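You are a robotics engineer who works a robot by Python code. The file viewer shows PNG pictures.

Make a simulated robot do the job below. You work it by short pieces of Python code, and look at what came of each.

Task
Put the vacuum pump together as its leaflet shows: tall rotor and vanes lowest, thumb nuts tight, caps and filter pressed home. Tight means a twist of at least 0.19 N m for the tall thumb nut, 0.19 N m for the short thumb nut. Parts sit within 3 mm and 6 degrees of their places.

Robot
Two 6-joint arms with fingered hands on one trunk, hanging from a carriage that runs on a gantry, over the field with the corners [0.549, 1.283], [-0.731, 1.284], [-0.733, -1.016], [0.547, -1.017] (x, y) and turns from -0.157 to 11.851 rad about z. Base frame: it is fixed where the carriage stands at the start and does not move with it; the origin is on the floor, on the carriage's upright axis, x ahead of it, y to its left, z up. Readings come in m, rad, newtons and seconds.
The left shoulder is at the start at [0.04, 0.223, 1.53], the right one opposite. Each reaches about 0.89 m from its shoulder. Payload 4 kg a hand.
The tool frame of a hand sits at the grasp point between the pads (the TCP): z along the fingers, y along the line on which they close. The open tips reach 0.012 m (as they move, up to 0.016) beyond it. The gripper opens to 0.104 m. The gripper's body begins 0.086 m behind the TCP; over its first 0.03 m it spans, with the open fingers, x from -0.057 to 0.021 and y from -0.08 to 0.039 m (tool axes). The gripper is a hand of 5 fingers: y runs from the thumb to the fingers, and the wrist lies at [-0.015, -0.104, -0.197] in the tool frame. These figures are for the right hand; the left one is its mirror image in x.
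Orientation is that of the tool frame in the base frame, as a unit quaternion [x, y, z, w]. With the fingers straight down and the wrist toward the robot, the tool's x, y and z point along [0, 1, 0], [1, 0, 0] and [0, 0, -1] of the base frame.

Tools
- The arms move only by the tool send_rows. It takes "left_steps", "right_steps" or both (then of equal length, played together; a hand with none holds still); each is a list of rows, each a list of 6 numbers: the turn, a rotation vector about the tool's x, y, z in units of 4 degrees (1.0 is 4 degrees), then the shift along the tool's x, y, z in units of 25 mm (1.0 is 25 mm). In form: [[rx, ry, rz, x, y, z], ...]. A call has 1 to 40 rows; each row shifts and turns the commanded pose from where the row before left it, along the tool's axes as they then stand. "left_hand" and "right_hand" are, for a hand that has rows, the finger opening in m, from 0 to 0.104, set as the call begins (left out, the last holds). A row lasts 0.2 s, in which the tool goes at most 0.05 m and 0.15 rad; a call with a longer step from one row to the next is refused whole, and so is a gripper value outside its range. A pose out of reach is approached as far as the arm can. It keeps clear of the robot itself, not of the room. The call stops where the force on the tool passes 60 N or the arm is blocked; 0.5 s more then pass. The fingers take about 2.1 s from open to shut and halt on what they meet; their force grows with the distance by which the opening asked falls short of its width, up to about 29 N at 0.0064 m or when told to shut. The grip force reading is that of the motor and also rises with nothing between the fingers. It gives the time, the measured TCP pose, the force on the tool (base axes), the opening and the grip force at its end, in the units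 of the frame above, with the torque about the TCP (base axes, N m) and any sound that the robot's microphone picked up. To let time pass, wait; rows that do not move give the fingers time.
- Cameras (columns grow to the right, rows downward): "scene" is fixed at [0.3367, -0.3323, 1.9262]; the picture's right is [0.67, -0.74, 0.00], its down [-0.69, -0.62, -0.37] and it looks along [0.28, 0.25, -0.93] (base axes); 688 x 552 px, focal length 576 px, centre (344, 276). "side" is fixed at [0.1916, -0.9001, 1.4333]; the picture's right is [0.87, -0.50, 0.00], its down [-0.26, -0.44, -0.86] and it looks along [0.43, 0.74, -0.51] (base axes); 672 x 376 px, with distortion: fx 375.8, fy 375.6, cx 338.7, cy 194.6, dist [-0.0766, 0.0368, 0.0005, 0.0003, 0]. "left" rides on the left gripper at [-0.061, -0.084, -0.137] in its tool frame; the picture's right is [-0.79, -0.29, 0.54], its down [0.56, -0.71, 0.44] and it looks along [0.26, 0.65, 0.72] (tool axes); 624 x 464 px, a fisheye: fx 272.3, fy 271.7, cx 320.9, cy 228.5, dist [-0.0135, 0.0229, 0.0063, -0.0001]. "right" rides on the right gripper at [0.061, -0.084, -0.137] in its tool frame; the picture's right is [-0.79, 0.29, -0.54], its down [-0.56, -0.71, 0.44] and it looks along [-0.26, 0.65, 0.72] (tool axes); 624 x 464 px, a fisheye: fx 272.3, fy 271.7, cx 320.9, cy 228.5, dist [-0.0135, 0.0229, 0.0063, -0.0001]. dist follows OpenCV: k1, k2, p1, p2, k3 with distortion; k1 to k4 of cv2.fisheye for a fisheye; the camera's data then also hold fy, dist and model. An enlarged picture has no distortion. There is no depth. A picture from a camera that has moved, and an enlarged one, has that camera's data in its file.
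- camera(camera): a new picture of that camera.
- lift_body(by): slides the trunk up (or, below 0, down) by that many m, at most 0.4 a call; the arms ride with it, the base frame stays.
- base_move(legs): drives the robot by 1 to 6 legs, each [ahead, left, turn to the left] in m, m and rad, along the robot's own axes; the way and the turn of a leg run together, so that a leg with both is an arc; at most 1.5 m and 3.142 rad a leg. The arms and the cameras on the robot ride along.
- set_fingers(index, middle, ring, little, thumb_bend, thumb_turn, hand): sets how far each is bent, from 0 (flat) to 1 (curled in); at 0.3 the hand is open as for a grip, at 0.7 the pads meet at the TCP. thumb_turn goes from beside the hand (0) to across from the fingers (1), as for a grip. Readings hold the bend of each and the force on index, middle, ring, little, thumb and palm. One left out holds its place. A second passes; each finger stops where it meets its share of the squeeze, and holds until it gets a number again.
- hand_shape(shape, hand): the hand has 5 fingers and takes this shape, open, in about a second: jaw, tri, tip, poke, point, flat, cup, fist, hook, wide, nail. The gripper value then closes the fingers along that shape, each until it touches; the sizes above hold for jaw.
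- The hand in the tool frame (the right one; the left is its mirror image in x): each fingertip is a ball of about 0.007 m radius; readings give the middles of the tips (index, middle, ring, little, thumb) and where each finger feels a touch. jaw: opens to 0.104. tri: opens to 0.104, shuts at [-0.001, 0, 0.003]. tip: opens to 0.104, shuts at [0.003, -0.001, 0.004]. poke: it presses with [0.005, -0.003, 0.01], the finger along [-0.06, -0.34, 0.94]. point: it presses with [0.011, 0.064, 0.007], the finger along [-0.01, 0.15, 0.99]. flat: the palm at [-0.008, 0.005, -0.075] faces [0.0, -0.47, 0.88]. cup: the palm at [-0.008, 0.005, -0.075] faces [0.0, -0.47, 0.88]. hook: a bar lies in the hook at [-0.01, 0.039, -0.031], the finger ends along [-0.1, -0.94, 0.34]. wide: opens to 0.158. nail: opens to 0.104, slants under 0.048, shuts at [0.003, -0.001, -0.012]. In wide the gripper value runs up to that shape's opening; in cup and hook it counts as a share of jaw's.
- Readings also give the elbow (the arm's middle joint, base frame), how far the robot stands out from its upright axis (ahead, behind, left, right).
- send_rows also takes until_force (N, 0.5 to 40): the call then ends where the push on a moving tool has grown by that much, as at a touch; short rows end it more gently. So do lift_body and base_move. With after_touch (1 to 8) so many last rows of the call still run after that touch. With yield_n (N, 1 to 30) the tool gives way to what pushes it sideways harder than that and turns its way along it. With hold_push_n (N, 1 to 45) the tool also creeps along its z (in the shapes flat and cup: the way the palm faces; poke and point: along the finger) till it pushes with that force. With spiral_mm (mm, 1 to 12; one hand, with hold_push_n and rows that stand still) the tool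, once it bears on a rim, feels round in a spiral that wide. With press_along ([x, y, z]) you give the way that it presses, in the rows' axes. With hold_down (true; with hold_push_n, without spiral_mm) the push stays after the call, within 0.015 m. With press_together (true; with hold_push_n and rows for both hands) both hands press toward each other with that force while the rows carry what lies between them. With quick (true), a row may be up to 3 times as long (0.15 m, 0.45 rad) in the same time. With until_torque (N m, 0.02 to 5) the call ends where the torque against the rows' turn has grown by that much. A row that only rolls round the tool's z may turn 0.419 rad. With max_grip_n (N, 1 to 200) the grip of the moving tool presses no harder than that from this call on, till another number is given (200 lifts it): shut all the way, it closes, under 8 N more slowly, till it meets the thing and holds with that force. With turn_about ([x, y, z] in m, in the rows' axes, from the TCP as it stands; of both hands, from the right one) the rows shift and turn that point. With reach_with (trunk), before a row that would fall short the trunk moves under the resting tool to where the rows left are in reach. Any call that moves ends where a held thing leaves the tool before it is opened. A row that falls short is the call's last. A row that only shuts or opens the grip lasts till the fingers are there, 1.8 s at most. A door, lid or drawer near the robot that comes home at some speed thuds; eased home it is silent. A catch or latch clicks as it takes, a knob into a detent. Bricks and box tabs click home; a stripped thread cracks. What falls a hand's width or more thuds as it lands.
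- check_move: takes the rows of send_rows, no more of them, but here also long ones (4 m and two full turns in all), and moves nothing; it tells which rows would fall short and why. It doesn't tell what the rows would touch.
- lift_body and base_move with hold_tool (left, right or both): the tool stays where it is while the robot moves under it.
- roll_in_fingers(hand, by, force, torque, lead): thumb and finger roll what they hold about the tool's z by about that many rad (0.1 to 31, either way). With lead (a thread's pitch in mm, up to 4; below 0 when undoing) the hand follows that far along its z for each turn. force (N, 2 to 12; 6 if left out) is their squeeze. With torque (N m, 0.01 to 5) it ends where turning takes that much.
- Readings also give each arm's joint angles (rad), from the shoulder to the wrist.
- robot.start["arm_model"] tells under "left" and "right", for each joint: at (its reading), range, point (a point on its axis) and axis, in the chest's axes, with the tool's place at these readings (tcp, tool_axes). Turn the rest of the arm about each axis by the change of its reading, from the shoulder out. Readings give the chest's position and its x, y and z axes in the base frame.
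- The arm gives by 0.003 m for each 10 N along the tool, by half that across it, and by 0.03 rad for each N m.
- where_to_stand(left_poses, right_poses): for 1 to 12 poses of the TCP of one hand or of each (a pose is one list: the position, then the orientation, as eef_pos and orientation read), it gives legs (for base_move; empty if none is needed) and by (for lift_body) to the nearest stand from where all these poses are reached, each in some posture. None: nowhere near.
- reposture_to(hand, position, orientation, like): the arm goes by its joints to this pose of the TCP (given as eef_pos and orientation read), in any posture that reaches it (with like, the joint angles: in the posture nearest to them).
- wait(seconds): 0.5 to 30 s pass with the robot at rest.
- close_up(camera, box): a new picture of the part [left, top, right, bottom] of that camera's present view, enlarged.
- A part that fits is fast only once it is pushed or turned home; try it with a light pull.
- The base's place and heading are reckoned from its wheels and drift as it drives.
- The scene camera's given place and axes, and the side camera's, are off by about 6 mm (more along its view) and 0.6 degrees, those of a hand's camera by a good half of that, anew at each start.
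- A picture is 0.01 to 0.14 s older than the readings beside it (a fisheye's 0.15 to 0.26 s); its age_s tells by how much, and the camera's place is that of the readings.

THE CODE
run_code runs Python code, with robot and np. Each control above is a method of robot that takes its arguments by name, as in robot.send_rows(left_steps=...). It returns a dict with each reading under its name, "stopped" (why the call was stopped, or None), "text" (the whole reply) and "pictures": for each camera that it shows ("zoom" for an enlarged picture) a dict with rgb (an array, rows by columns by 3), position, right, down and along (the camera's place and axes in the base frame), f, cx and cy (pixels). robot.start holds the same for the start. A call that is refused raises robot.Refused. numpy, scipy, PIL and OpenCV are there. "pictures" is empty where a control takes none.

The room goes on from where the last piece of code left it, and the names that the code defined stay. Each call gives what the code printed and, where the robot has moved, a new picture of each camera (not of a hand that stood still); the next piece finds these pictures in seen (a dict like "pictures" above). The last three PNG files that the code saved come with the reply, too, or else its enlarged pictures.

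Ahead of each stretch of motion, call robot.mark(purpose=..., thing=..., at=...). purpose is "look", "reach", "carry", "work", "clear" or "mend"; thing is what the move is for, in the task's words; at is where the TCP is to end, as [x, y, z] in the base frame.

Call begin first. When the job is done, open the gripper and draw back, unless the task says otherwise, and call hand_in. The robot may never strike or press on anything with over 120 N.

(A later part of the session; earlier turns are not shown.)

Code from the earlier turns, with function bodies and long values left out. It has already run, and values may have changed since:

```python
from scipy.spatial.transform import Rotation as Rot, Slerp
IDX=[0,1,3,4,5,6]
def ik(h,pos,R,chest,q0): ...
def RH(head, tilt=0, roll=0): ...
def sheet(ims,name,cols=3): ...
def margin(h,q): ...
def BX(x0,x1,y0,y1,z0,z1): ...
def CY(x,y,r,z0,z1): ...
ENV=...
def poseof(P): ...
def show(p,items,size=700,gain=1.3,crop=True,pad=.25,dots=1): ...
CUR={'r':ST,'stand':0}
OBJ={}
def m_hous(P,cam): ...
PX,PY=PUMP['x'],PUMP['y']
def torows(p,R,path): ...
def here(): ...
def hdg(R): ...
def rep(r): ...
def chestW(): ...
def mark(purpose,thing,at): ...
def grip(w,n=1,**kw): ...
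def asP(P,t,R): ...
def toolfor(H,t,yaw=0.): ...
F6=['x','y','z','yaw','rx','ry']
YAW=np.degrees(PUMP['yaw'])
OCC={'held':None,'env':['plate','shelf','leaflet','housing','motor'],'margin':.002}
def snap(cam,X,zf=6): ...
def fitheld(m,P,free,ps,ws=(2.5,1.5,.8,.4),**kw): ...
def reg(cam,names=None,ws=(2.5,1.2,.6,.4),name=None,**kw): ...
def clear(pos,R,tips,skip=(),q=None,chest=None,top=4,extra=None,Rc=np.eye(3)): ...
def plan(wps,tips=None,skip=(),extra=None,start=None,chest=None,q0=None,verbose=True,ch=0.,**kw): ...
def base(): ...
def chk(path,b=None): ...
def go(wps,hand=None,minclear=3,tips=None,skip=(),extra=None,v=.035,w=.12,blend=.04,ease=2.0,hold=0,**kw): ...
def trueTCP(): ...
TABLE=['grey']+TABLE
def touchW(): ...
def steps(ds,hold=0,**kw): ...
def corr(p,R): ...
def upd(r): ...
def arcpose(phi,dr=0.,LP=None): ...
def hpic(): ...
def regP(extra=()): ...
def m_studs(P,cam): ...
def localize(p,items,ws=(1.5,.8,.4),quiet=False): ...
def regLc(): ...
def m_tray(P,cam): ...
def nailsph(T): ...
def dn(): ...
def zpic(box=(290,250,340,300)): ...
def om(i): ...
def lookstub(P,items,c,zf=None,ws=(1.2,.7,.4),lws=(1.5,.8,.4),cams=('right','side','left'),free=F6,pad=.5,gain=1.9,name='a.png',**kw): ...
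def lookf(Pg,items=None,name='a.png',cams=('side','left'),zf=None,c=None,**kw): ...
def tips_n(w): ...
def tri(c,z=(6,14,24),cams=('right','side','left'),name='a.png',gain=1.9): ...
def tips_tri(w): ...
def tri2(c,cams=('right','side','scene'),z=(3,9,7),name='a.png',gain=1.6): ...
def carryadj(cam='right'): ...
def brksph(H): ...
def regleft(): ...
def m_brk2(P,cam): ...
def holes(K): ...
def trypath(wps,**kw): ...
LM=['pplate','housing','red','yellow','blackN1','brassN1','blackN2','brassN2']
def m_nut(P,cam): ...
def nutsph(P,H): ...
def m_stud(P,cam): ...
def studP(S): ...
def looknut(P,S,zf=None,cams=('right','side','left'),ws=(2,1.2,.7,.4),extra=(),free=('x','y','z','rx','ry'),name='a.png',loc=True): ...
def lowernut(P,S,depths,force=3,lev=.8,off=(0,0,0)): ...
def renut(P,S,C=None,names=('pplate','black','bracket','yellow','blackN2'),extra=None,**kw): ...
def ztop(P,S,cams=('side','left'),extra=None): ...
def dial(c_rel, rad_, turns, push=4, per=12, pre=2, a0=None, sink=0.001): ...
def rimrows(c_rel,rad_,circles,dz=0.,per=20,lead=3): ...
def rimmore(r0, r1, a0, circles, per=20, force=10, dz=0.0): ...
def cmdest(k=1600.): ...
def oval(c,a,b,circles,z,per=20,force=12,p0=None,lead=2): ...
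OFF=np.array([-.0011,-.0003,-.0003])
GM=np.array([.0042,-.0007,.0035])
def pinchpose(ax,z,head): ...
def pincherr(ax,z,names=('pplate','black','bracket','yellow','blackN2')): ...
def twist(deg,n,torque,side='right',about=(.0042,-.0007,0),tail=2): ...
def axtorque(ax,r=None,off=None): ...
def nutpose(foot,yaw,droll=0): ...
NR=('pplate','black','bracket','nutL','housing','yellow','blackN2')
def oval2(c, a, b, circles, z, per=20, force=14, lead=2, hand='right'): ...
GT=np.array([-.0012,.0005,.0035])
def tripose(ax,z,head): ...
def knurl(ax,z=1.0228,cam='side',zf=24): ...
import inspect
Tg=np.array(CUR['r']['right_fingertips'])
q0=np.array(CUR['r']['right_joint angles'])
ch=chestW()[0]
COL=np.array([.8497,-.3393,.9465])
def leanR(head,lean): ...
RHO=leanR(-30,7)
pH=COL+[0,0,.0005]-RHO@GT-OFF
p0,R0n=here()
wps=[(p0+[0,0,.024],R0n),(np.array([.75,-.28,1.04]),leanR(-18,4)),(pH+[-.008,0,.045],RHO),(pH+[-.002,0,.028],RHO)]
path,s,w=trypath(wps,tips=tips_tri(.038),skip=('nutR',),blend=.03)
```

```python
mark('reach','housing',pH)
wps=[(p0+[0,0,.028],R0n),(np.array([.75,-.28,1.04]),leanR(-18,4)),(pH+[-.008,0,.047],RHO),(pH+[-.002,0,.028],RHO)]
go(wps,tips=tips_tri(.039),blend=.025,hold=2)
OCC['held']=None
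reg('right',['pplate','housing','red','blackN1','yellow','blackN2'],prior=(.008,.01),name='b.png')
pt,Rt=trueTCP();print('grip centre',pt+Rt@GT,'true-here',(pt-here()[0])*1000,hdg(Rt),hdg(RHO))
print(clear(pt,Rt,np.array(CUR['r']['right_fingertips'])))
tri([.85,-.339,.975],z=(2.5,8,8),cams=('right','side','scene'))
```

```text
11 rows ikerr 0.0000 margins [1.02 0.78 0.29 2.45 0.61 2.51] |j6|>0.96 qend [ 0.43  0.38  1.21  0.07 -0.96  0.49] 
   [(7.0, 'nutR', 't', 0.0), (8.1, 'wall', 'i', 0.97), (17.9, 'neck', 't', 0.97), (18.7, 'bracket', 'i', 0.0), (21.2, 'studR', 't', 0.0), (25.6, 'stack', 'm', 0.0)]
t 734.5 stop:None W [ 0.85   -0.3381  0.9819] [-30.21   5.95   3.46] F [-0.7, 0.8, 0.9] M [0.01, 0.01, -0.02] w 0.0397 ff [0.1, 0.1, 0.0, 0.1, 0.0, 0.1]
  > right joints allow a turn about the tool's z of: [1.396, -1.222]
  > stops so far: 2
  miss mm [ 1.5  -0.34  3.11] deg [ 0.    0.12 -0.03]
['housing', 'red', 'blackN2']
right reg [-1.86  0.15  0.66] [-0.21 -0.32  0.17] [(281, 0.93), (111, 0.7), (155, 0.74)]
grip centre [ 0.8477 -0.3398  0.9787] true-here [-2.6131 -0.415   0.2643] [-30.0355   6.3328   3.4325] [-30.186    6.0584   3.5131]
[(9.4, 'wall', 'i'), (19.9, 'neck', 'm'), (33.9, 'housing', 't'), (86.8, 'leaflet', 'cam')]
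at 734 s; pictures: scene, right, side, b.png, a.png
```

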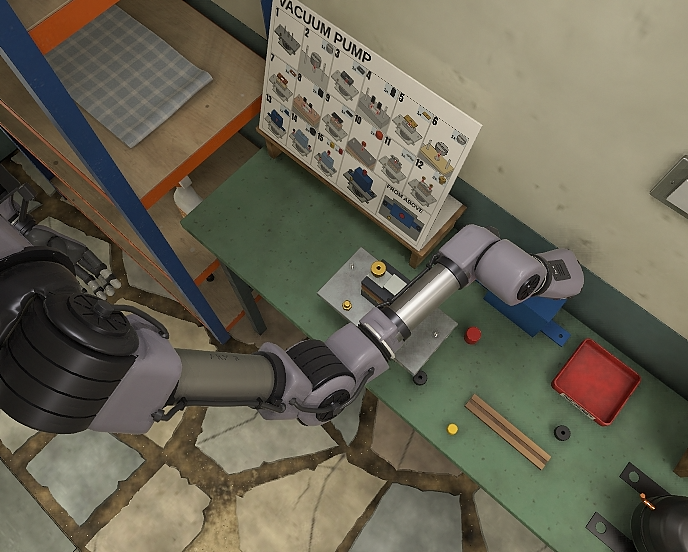

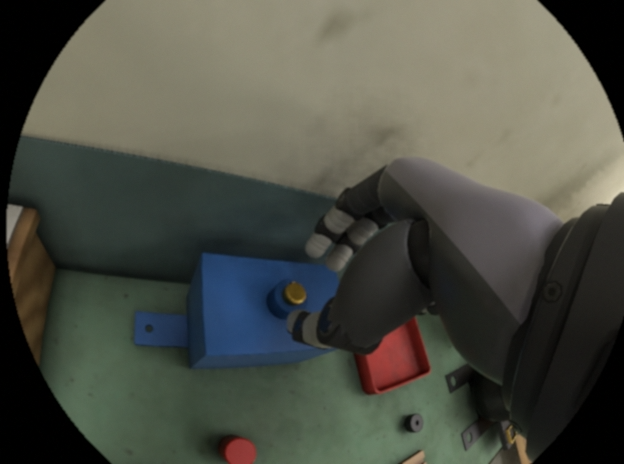

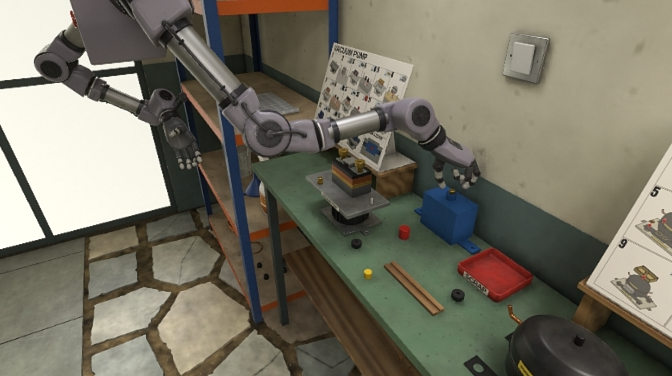

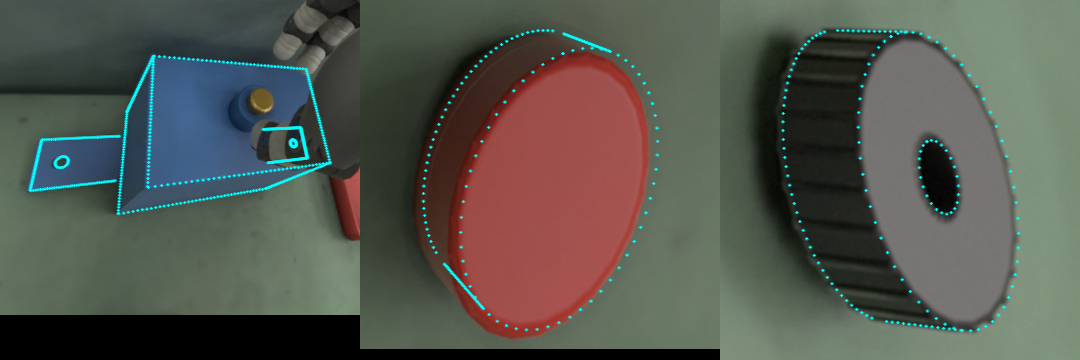

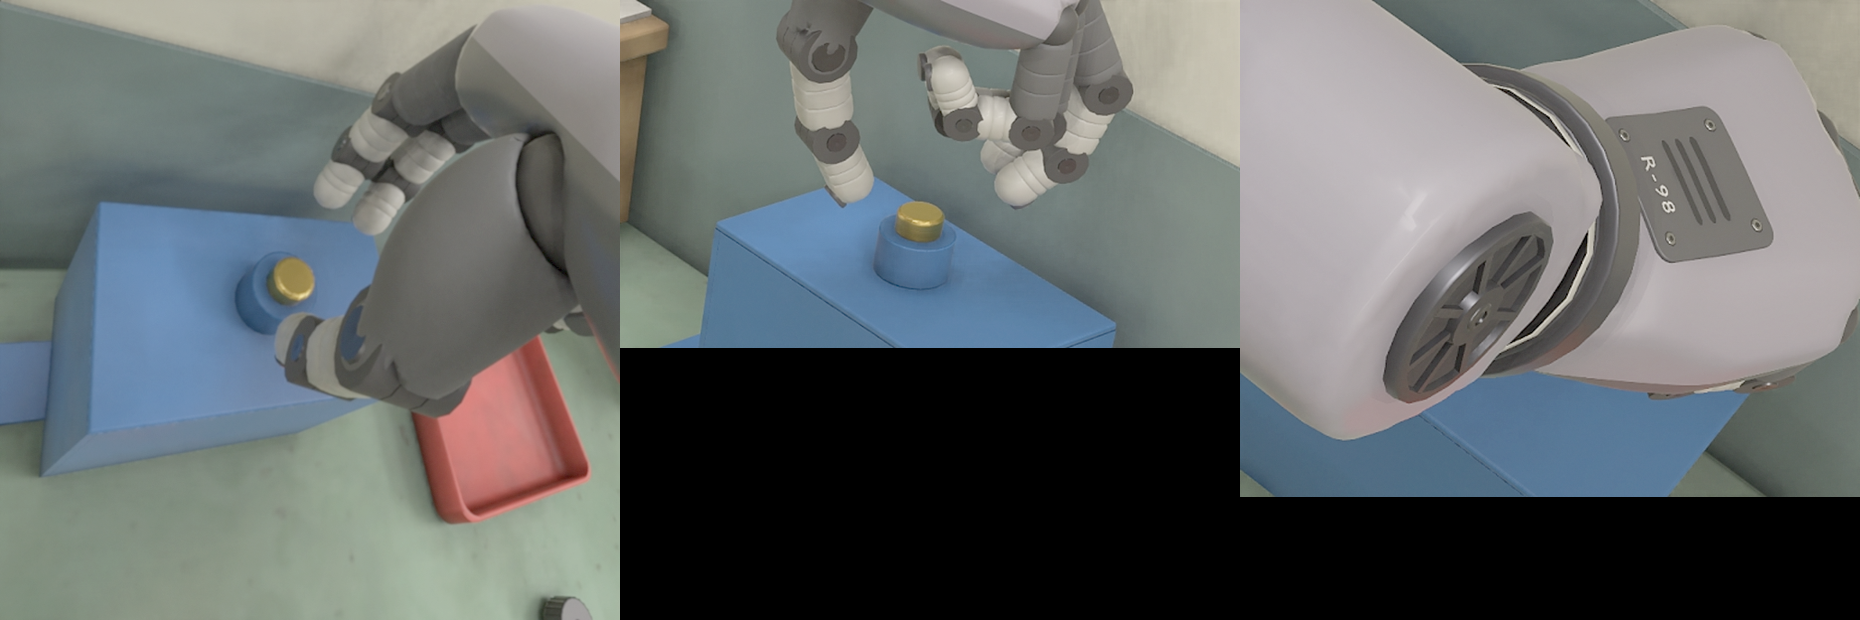

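```python
mark('reach','housing',here()[0]+[.002,.0005,-.0315])
pa=here()[0].copy()
steps([[1.5,.4,-6],[2,.5,-14],[2,.5,-22],[2,.5,-28],[2,.5,-31]],hold=2,until_force=4)
carryadj();reg('right',['housing','blackN2','yellow'],prior=(.003,.002))
pt,Rt=trueTCP();print('grip centre',pt+Rt@GT,'true-here',(pt-here()[0])*1000,hdg(Rt));print((np.array(CUR['r']['right_fingertips'])@Rt.T+pt)[[0,1,4]])
print(clear(pt,Rt,np.array(CUR['r']['right_fingertips'])))
tri([.85,-.339,.95],z=(3.5,14,8),cams=('right','side'))
```

```text
t 736.6 stop:stopped in row 6 (right hand): the force on the tool changed by as much as was asked; the commanded pose now lies on the row's line, as far along as the tool got W [ 0.8502 -0.3376  0.9522] [-30.21   5.95   3.46] F [-0.1, -0.1, 1.0] M [0.03, 0.01, -0.03] w 0.04 ff [0.1, 0.0, 0.0, 0.0, 0.3, 0.0]
  > right joints allow a turn about the tool's z of: [1.222, -1.222]
  > stops so far: 2
  > stopped in row 6 (right hand): the force on the tool changed by as much as was asked; the commanded pose now lies on the row's line, as far along as the tool got
  tip [ 0.8771 -0.3436  0.9516] None
['housing', 'blackN2']
right reg [ 0.53 -0.44  0.42] [-0.07  0.12 -0.04] [(232, 0.89), (151, 0.77)]
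grip centre [ 0.8499 -0.3386  0.9491] true-here [-0.5851  0.278   0.4218] [-30.0651   6.2688   3.311 ]
[[ 0.8765 -0.3432  0.9522]
 [ 0.8674 -0.3582  0.9508]
 [ 0.8266 -0.3233  0.9472]]
[(4.4, 'housing', 't'), (6.2, 'neck', 'm'), (7.1, 'wall', 'i'), (81.3, 'leaflet', 'cam')]
at 737 s; pictures: scene, right, side, a.png
```

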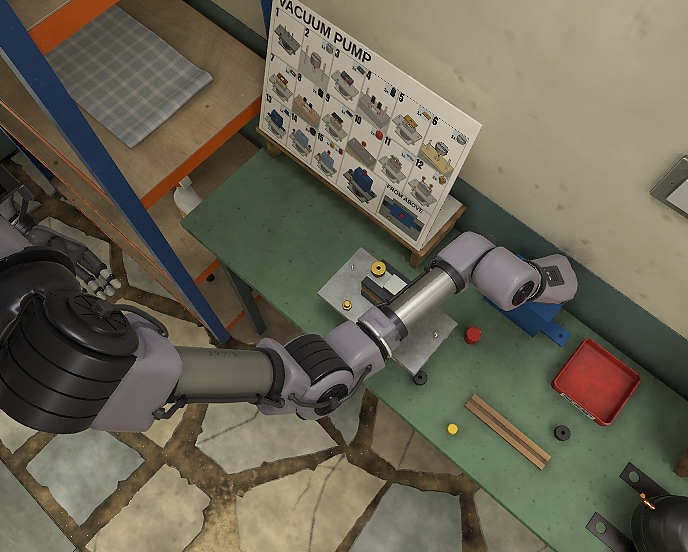

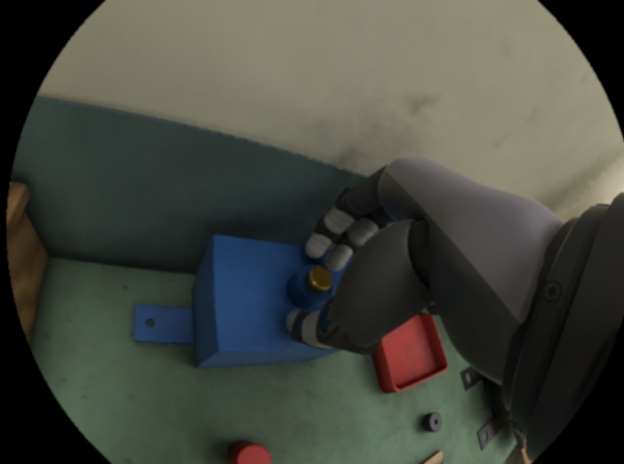

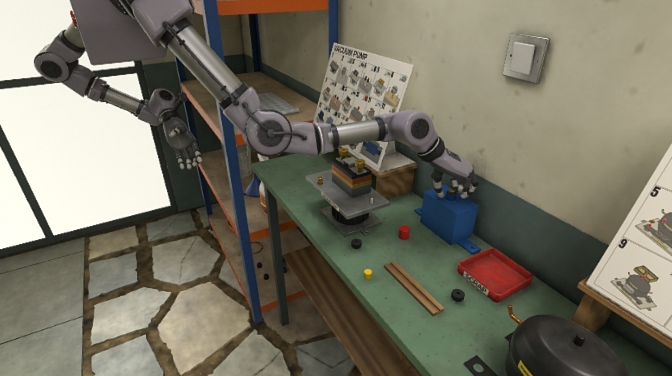

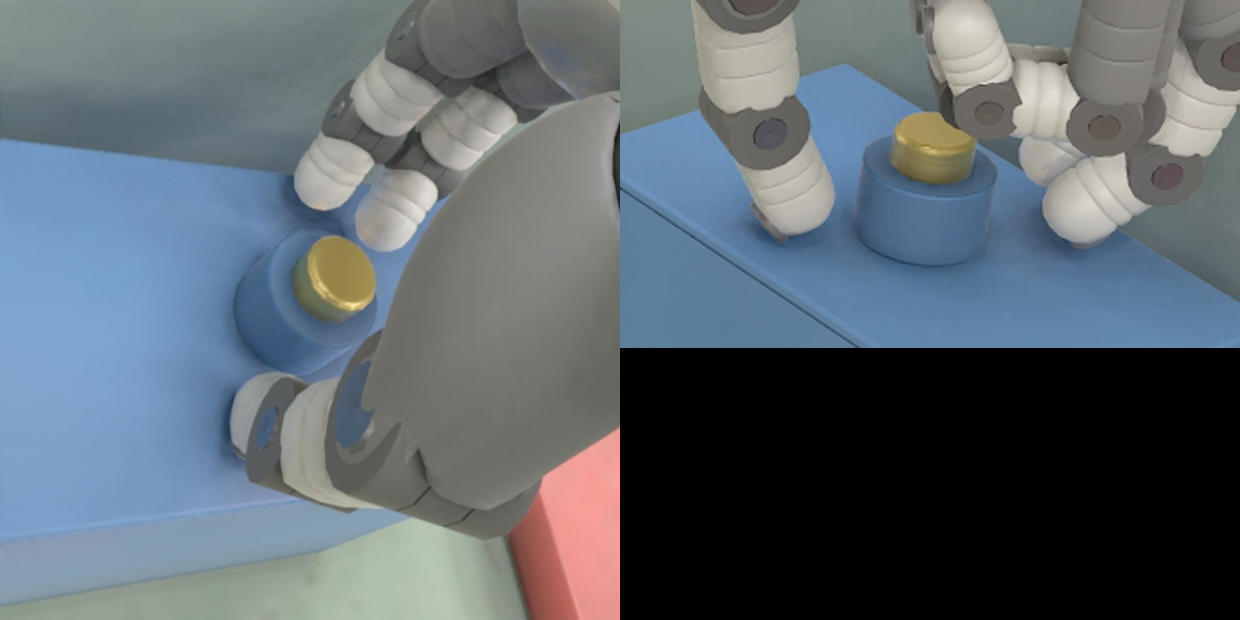

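```python
Rn=RH(-30,2.8,0);pn=np.array([.8497,-.3393,0])-(Rn@GT)*[1,1,0]+[0,0,.9505]
print(clear(pn,Rn,tips_tri(.028)))
pc,Rc_=corr(pn,Rn);p0,R0n=here();print((pc-p0)*1000)
sl=Slerp([0,1],Rot.from_matrix([R0n,Rc_]))
pts=[(p0+(pc-p0)*np.array([a,a,b]),sl(a).as_matrix()) for a,b in((.3,0),(.7,.3),(1,1))]
r=upd(robot.send_rows(right_steps=torows(p0,R0n,pts)+[[0.]*6],right_hand=.028,until_force=5));rep(r)
r=grip(0,1,max_grip_n=25);print(touchW())
carryadj();reg('right',['housing','blackN2','yellow'],prior=(.003,.002))
pt,Rt=trueTCP();print('grip centre',pt+Rt@GT,'true-here',(pt-here()[0])*1000,hdg(Rt));print((np.array(CUR['r']['right_fingertips'])@Rt.T+pt)[[0,1,4]])
tri([.85,-.339,.95],z=(3.5,14,8),cams=('right','side'))
```

```text
[(2.2, 'neck', 'i'), (3.9, 'housing', 't'), (6.0, 'wall', 'i'), (75.9, 'leaflet', 'cam')]
[ 0.0638 -0.6508 -2.1218]
t 737.9 stop:None W [ 0.853  -0.3385  0.9512] [-29.93   2.67   0.04] F [1.1, -0.8, 2.3] M [0.04, 0.07, 0.01] w 0.0241 ff [0.1, 0.0, 0.0, 0.0, 2.5, 0.1]
  > right joints allow a turn about the tool's z of: [1.047, -1.047]
  > stops so far: 2
t 738.8 stop:None W [ 0.8521 -0.3377  0.95  ] [-29.99   2.57   0.1 ] F [0.2, 0.0, 1.5] M [0.01, 0.03, 0.0] w 0.0204 ff [3.1, 2.2, 0.0, 0.0, 7.5, 0.0]
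  > right joints allow a turn about the tool's z of: [1.047, -1.047]
  > stops so far: 2
  tips [[0.0062, 0.0188, 0.0038], [-0.0096, 0.0169, 0.0045], [-0.0259, -0.0063, -0.0549], [-0.0429, -0.0101, -0.062], [0.0004, -0.0172, 0.0027]] grip 25.5 bend [0.61, 0.64, 0.95, 0.96, 0.62, 1.0]
[array([ 0.8667, -0.3403,  0.947 ]), array([ 0.8586, -0.3488,  0.9459]), None, None, array([ 0.8402, -0.3299,  0.9429])]
['housing', 'blackN2']
right reg [-5.48  0.7   1.57] [ 0.01 -0.86  0.46] [(385, 0.66), (156, 0.71)]
grip centre [ 0.8476 -0.3394  0.9486] true-here [-4.5549 -0.4137  2.112 ] [-29.4172   3.631    0.3882]
[[ 0.8672 -0.342   0.9496]
 [ 0.8578 -0.3548  0.9486]
 [ 0.833  -0.3294  0.9483]]
at 739 s; pictures: scene, right, side, a.png
```

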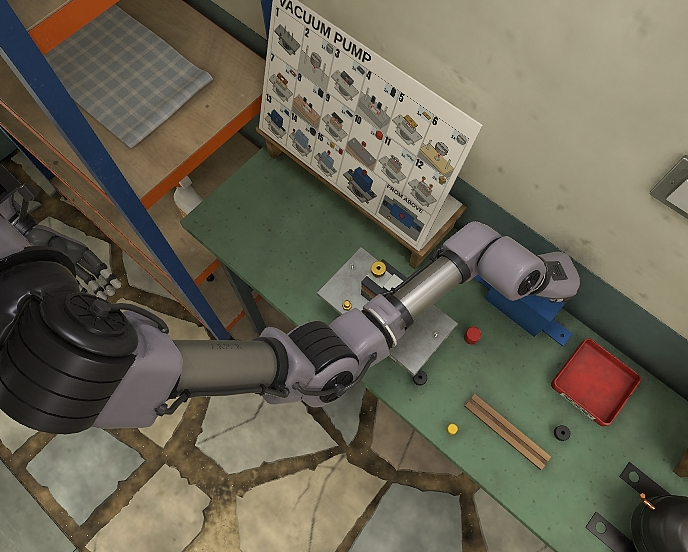

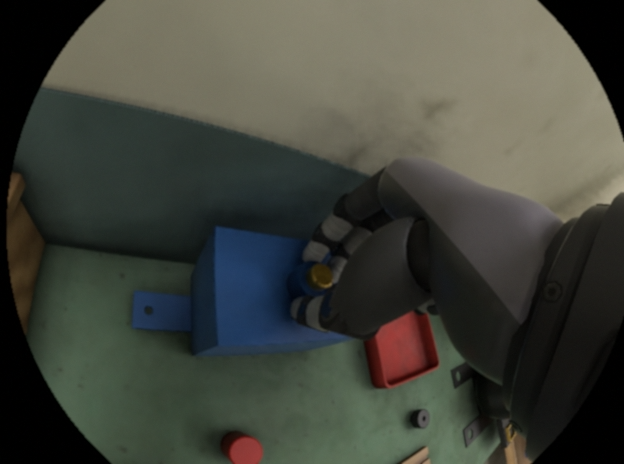

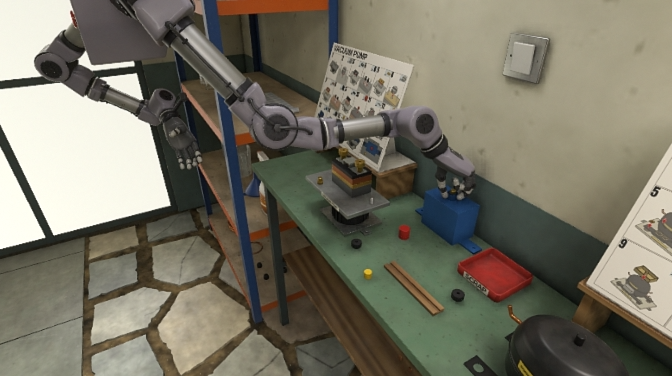

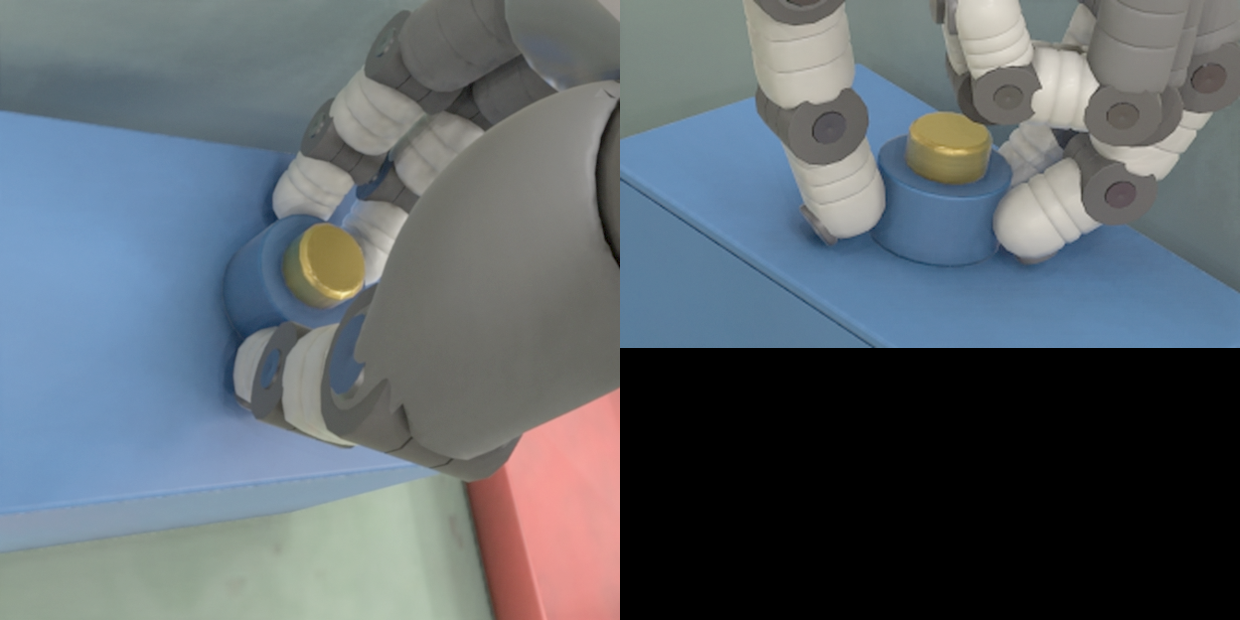

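```python
for k in('housing','neck','flangeH'): ENV.pop(k)
TABLE.remove('housing');LM.remove('housing');NR=tuple(n for n in NR if n!='housing')
mark('carry','housing',[PX,PY,1.05])
steps([[0,0,0],[0,0,0],[-.5,0,2],[-2,0,6],[-4,0,11],[-5,0,14]],hold=3)
r=CUR['r'];print(r['right_finger forces'],r['right_fingertips'],r.get('right_mean force'))
Hh=dict(OBJ['housing']);Hh['x']+=-.0025;Hh['z']+=.014
OCC['held']=None
ps=[snap(k,np.array([.847,-.339,.90]),z) for k,z in(('side',4.5),('scene',4.5))]
Hh=fitheld(m_hous,Hh,F6,ps,(4,2.5,1.5,.8,.4))
sheet([show(p,[(m_hous,Hh)],800,pad=.1,dots=.6) for p in ps],'a.png')
```

```text
t 740.7 stop:None W [ 0.845  -0.3376  0.9651] [-29.99   2.57   0.1 ] F [1.5, 0.0, -4.4] M [0.02, -0.03, 0.01] w 0.0182 ff [12.2, 11.0, 0.0, 0.1, 21.2, 0.1]
  > right joints allow a turn about the tool's z of: [1.222, -1.222]
  > stops so far: 2
  tip [ 0.865  -0.3409  0.9627] [array([ 0.8614, -0.3405,  0.9631]), array([ 0.852 , -0.3504,  0.9617]), None, None, array([ 0.8349, -0.332 ,  0.9619])]
[12.2, 11.0, 0.0, 0.1, 21.2, 0.1] [[0.0071, 0.0188, 0.0033], [-0.0104, 0.0157, 0.0032], [-0.0272, -0.0056, -0.0642], [-0.0431, -0.0069, -0.07], [0.0006, -0.015, 0.0016]] [0.2, -0.05, -4.45]
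{'x': 846.42, 'y': -341.03, 'z': 856.01, 'yaw': 0.54, 'rx': -0.62, 'ry': 0.57} [('side', 508, 0.96), ('scene', 286, 1.0)]
at 741 s; pictures: scene, right, side, a.png
```

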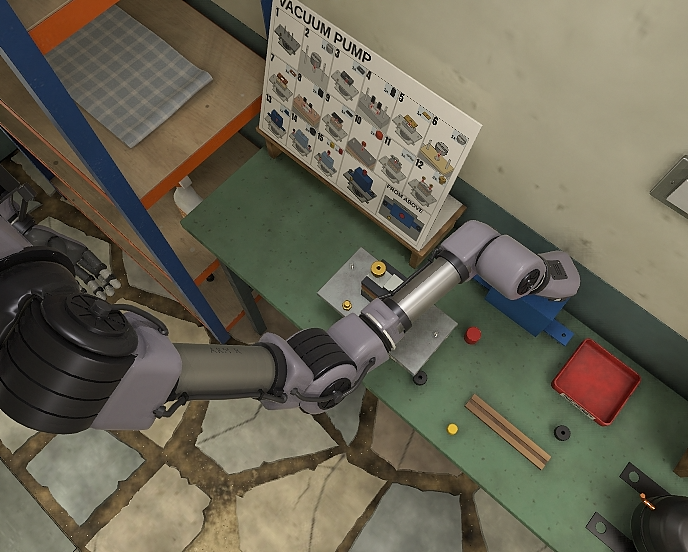

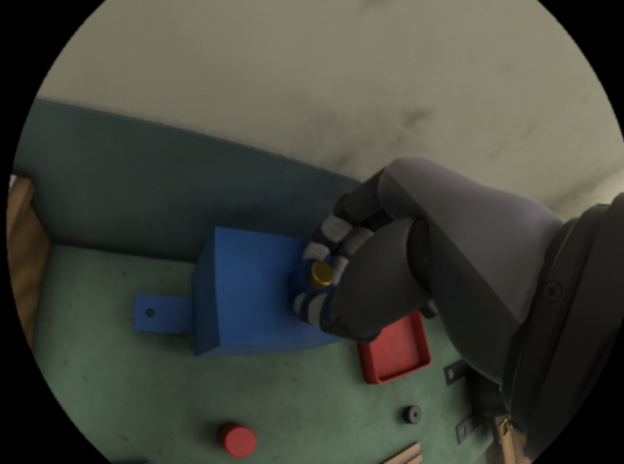

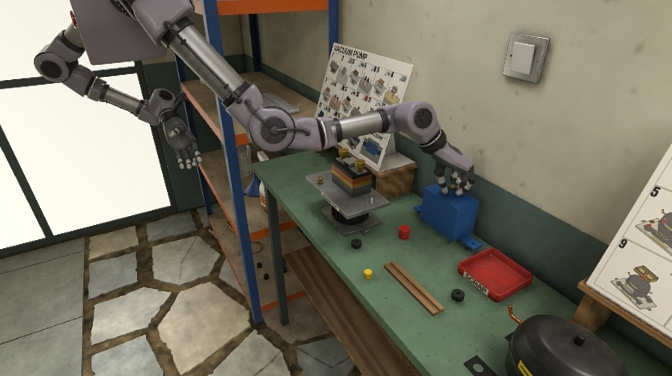

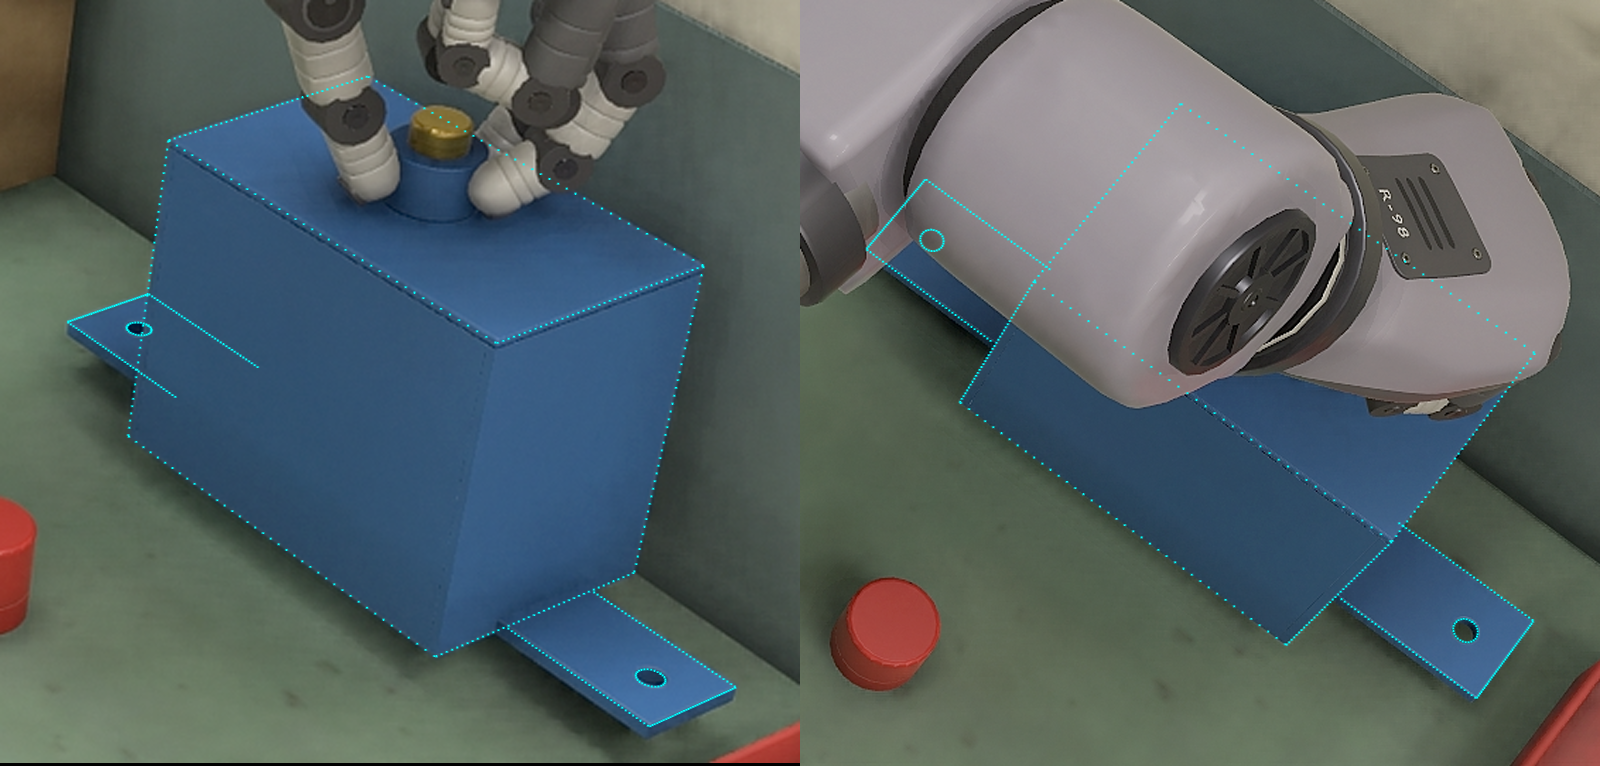

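```python
pA=snap('right',np.array([.846,-.32,.945]),2.2)
r=upd(robot.wait(seconds=1.5));rep(r)
pB=snap('right',np.array([.846,-.32,.945]),2.2)
ps=[snap(k,np.array([.847,-.339,.90]),z) for k,z in(('side',4.5),('scene',4.5))]
Hh2=fitheld(m_hous,Hh,F6,ps,(1.5,.8,.4))
d=np.abs(pA['rgb'].astype(int)-pB['rgb'].astype(int)).sum(2)
sheet([pA['rgb'],pB['rgb'],np.dstack([np.clip(d*4,0,255).astype(np.uint8)]*3)],'a.png')
print(r['right_fingertips'])
```

```text
t 742.2 stop:None W [ 0.8451 -0.3375  0.965 ] [-29.99   2.57   0.1 ] F [0.2, -0.4, -3.8] M [0.03, 0.05, 0.0] w 0.0182 ff [12.2, 11.1, 0.0, 0.0, 21.1, 0.1]
  > stops so far: 2
{'x': 846.53, 'y': -340.89, 'z': 856.06, 'yaw': 0.53, 'rx': -0.57, 'ry': 0.51} [('side', 515, 0.94), ('scene', 286, 1.0)]
[[0.0071, 0.0188, 0.0033], [-0.0104, 0.0157, 0.0032], [-0.0272, -0.0056, -0.0642], [-0.0431, -0.0069, -0.07], [0.0006, -0.015, 0.0016]]
at 742 s; pictures: scene, side, a.png
```

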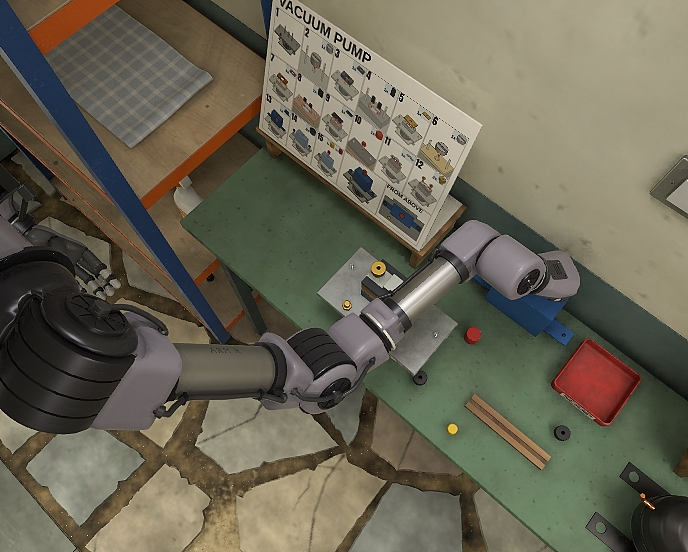

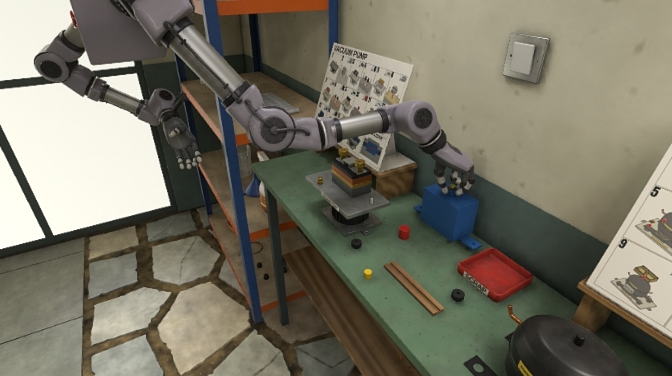

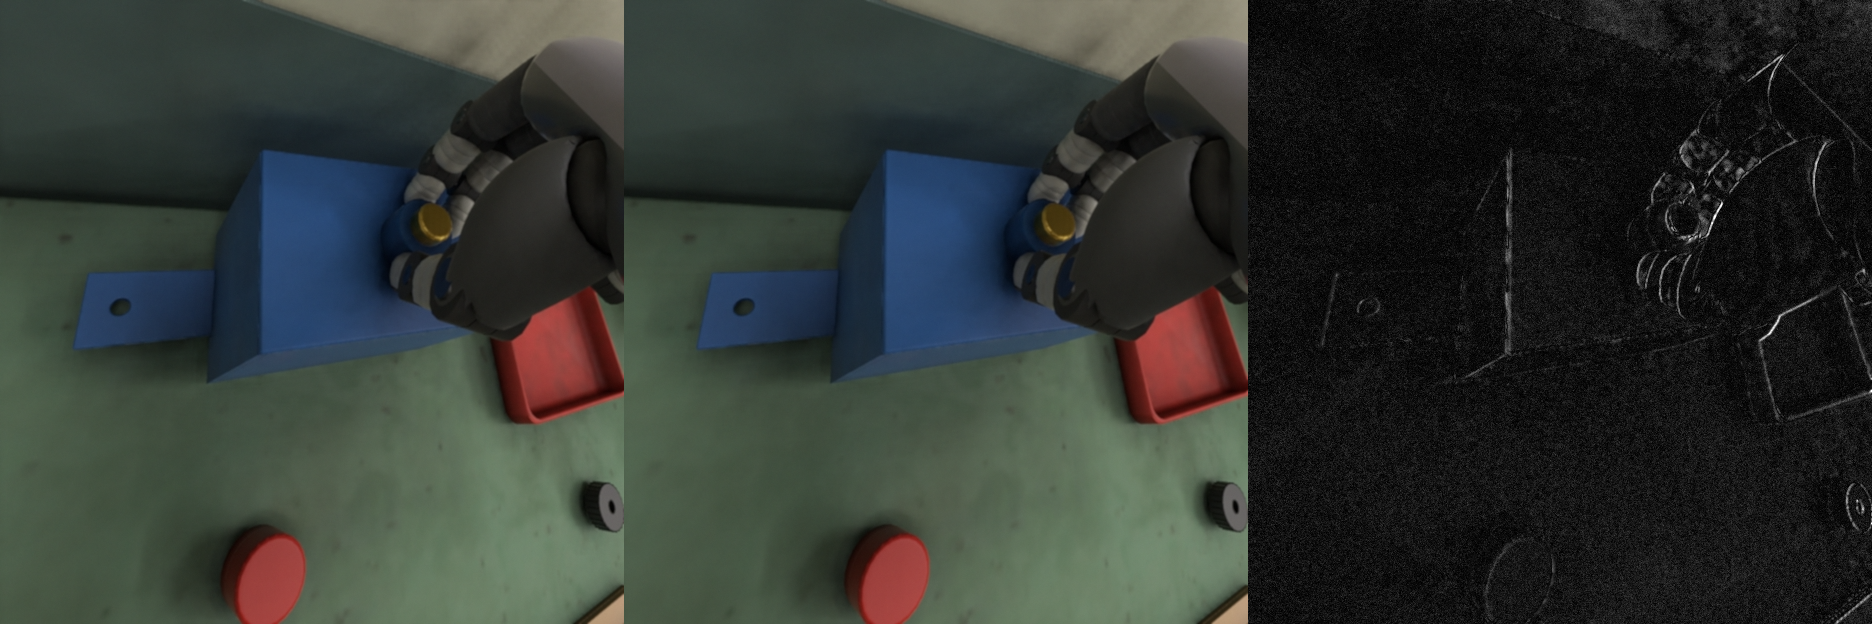

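```python
Hh=Hh2
def relR(P):
    t,R=poseof(P);p,Rt=here();return Rt.T@(t-p),Rt.T@R
HH=relR(Hh);print(HH[0])
def houssph(H,P=Hh):
    S=[]
    for z in np.r_[-.001,np.linspace(.02,.09,4)]:
        for x in np.linspace(-P['hw']+.003,P['hw']-.003,9):
            for s in(-1,1): S.append([x,s*(P['hl']-.003),z,.003])
        for y in np.linspace(-P['hl']+.003,P['hl']-.003,15):
            for s in(-1,1): S.append([s*(P['hw']-.003),y,z,.003])
    for y in np.linspace(P['hl'],P['fl']-.002,9):
        for s in(-1,1):
            for t in(-1,1): S.append([t*(P['fw']-.002),s*y,-.002,.002])
    for x in np.linspace(-.014,.014,5):
        for s in(-1,1): S.append([x,s*(P['fl']-.002),-.002,.002])
    S=np.array(S);S[:,:3]=S[:,:3]@H[1].T+H[0];return S
exh=houssph(HH)
def hpose(x,y,z,yaw=YAW): return toolfor(HH,[x,y,z],yaw)
print(YAW)
wps=[hpose(.825,-.335,.905),hpose(.775,-.30,1.0),hpose(.715,-.235,1.050),hpose(PX,PY,1.047)]
path=plan(wps,extra=exh,v=.03,blend=.04);print(chk(path),wps[-1][0],hdg(wps[-1][1]))
```

```text
[-0.0025 -0.002   0.109 ]
-0.13176422148332131
15 rows ikerr 0.0000 margins [1.38 0.38 0.17 2.5  0.09 2.41] |j6|>1.02 qend [ 0.23 -0.02  2.34 -0.37 -1.92  0.3 ] 
   [(14.0, 'nutR', 'held', 0.73), (14.1, 'wall', 'i', 0.0), (14.4, 'nutL', 'held', 0.96), (19.3, 'table', 'held', 0.0), (21.7, 'tray', 'held', 0.0), (25.7, 'bracket', 'held', 0.71)]
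every row is in reach [ 0.6564 -0.1606  1.1559] [-30.683    2.7317   0.8563]
at 742 s; pictures: scene, side
```

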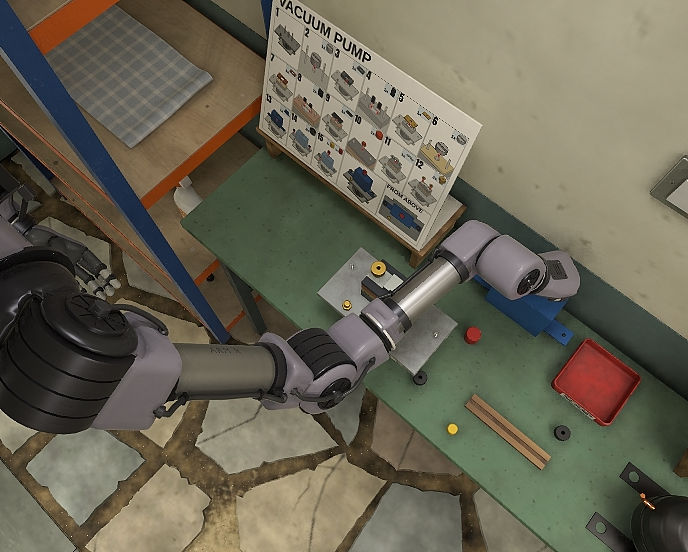

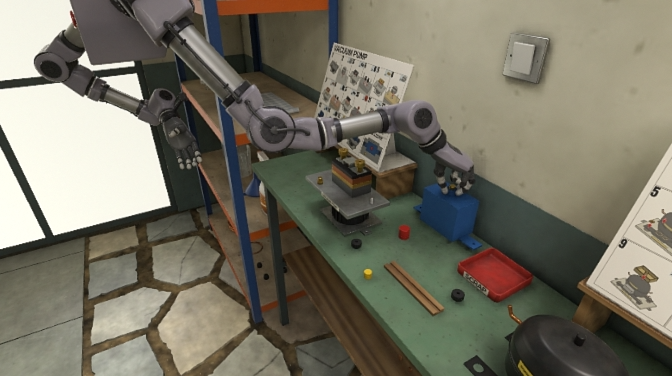

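```python
wps[-1]=hpose(PX,PY,1.044)
mark('carry','housing',wps[-1][0])
go(wps,extra=exh,v=.03,blend=.04,hold=3)
p,R=here();Hh=asP(Hh,p+R@HH[0],R@HH[1])
OCC['held']=None
regleft()
def lookhous(P,cams=('side','left','scene'),ws=(4,2.5,1.5,.8,.4),zf=None,name='a.png',items=None):
    zf={'side':3.5,'left':5,'scene':4,'right':1.5,**(zf or {})}
    c=poseof(P)[0]+[0,0,.01]
    ps=[snap(k,c,zf[k]) for k in cams]
    if items: ps=[localize(p,items) for p in ps]
    P=fitheld(m_hous,P,F6,ps,ws);lookhous.ps=ps
    sheet([show(p,[(m_hous,P)]+list(items or []),660,pad=.2,dots=.5) for p in ps],name);return P
Hh=lookhous(Hh);print(PX,PY)
```

```text
15 rows ikerr 0.0000 margins [1.37 0.38 0.18 2.5  0.09 2.41] |j6|>1.02 qend [ 0.22 -0.02  2.34 -0.37 -1.91  0.3 ] 
   [(11.7, 'nutL', 'held', 0.96), (12.0, 'nutR', 'held', 0.98), (14.1, 'wall', 'i', 0.0), (19.3, 'table', 'held', 0.0), (21.7, 'tray', 'held', 0.0), (24.1, 'studL', 'held', 0.94)]
t 745.9 stop:None W [ 0.6565 -0.1598  1.1529] [-31.03   2.7    0.58] F [-0.8, -0.2, -4.3] M [0.03, 0.01, 0.01] w 0.0176 ff [13.1, 10.6, 0.0, 0.0, 21.4, 0.1]
  > right joints allow a turn about the tool's z of: [0.524, -2.269]
  > stops so far: 2
  miss mm [ 0.09  0.85 -0.05] deg [-0.22  0.17 -0.36]
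left reg [ 0.21 -4.53  0.88] [ 0.05  0.01 -0.03] [(258, 0.67), (224, 0.83), (152, 0.99), (0, 0)]
{'x': 658.81, 'y': -160.97, 'z': 1044.51, 'yaw': -2.22, 'rx': -0.53, 'ry': 0.3} [('side', 453, 0.89), ('left', 445, 0.62), ('scene', 347, 0.81)]
0.6587647843310687 -0.16301007293959202
at 746 s; pictures: scene, right, side, a.png
```

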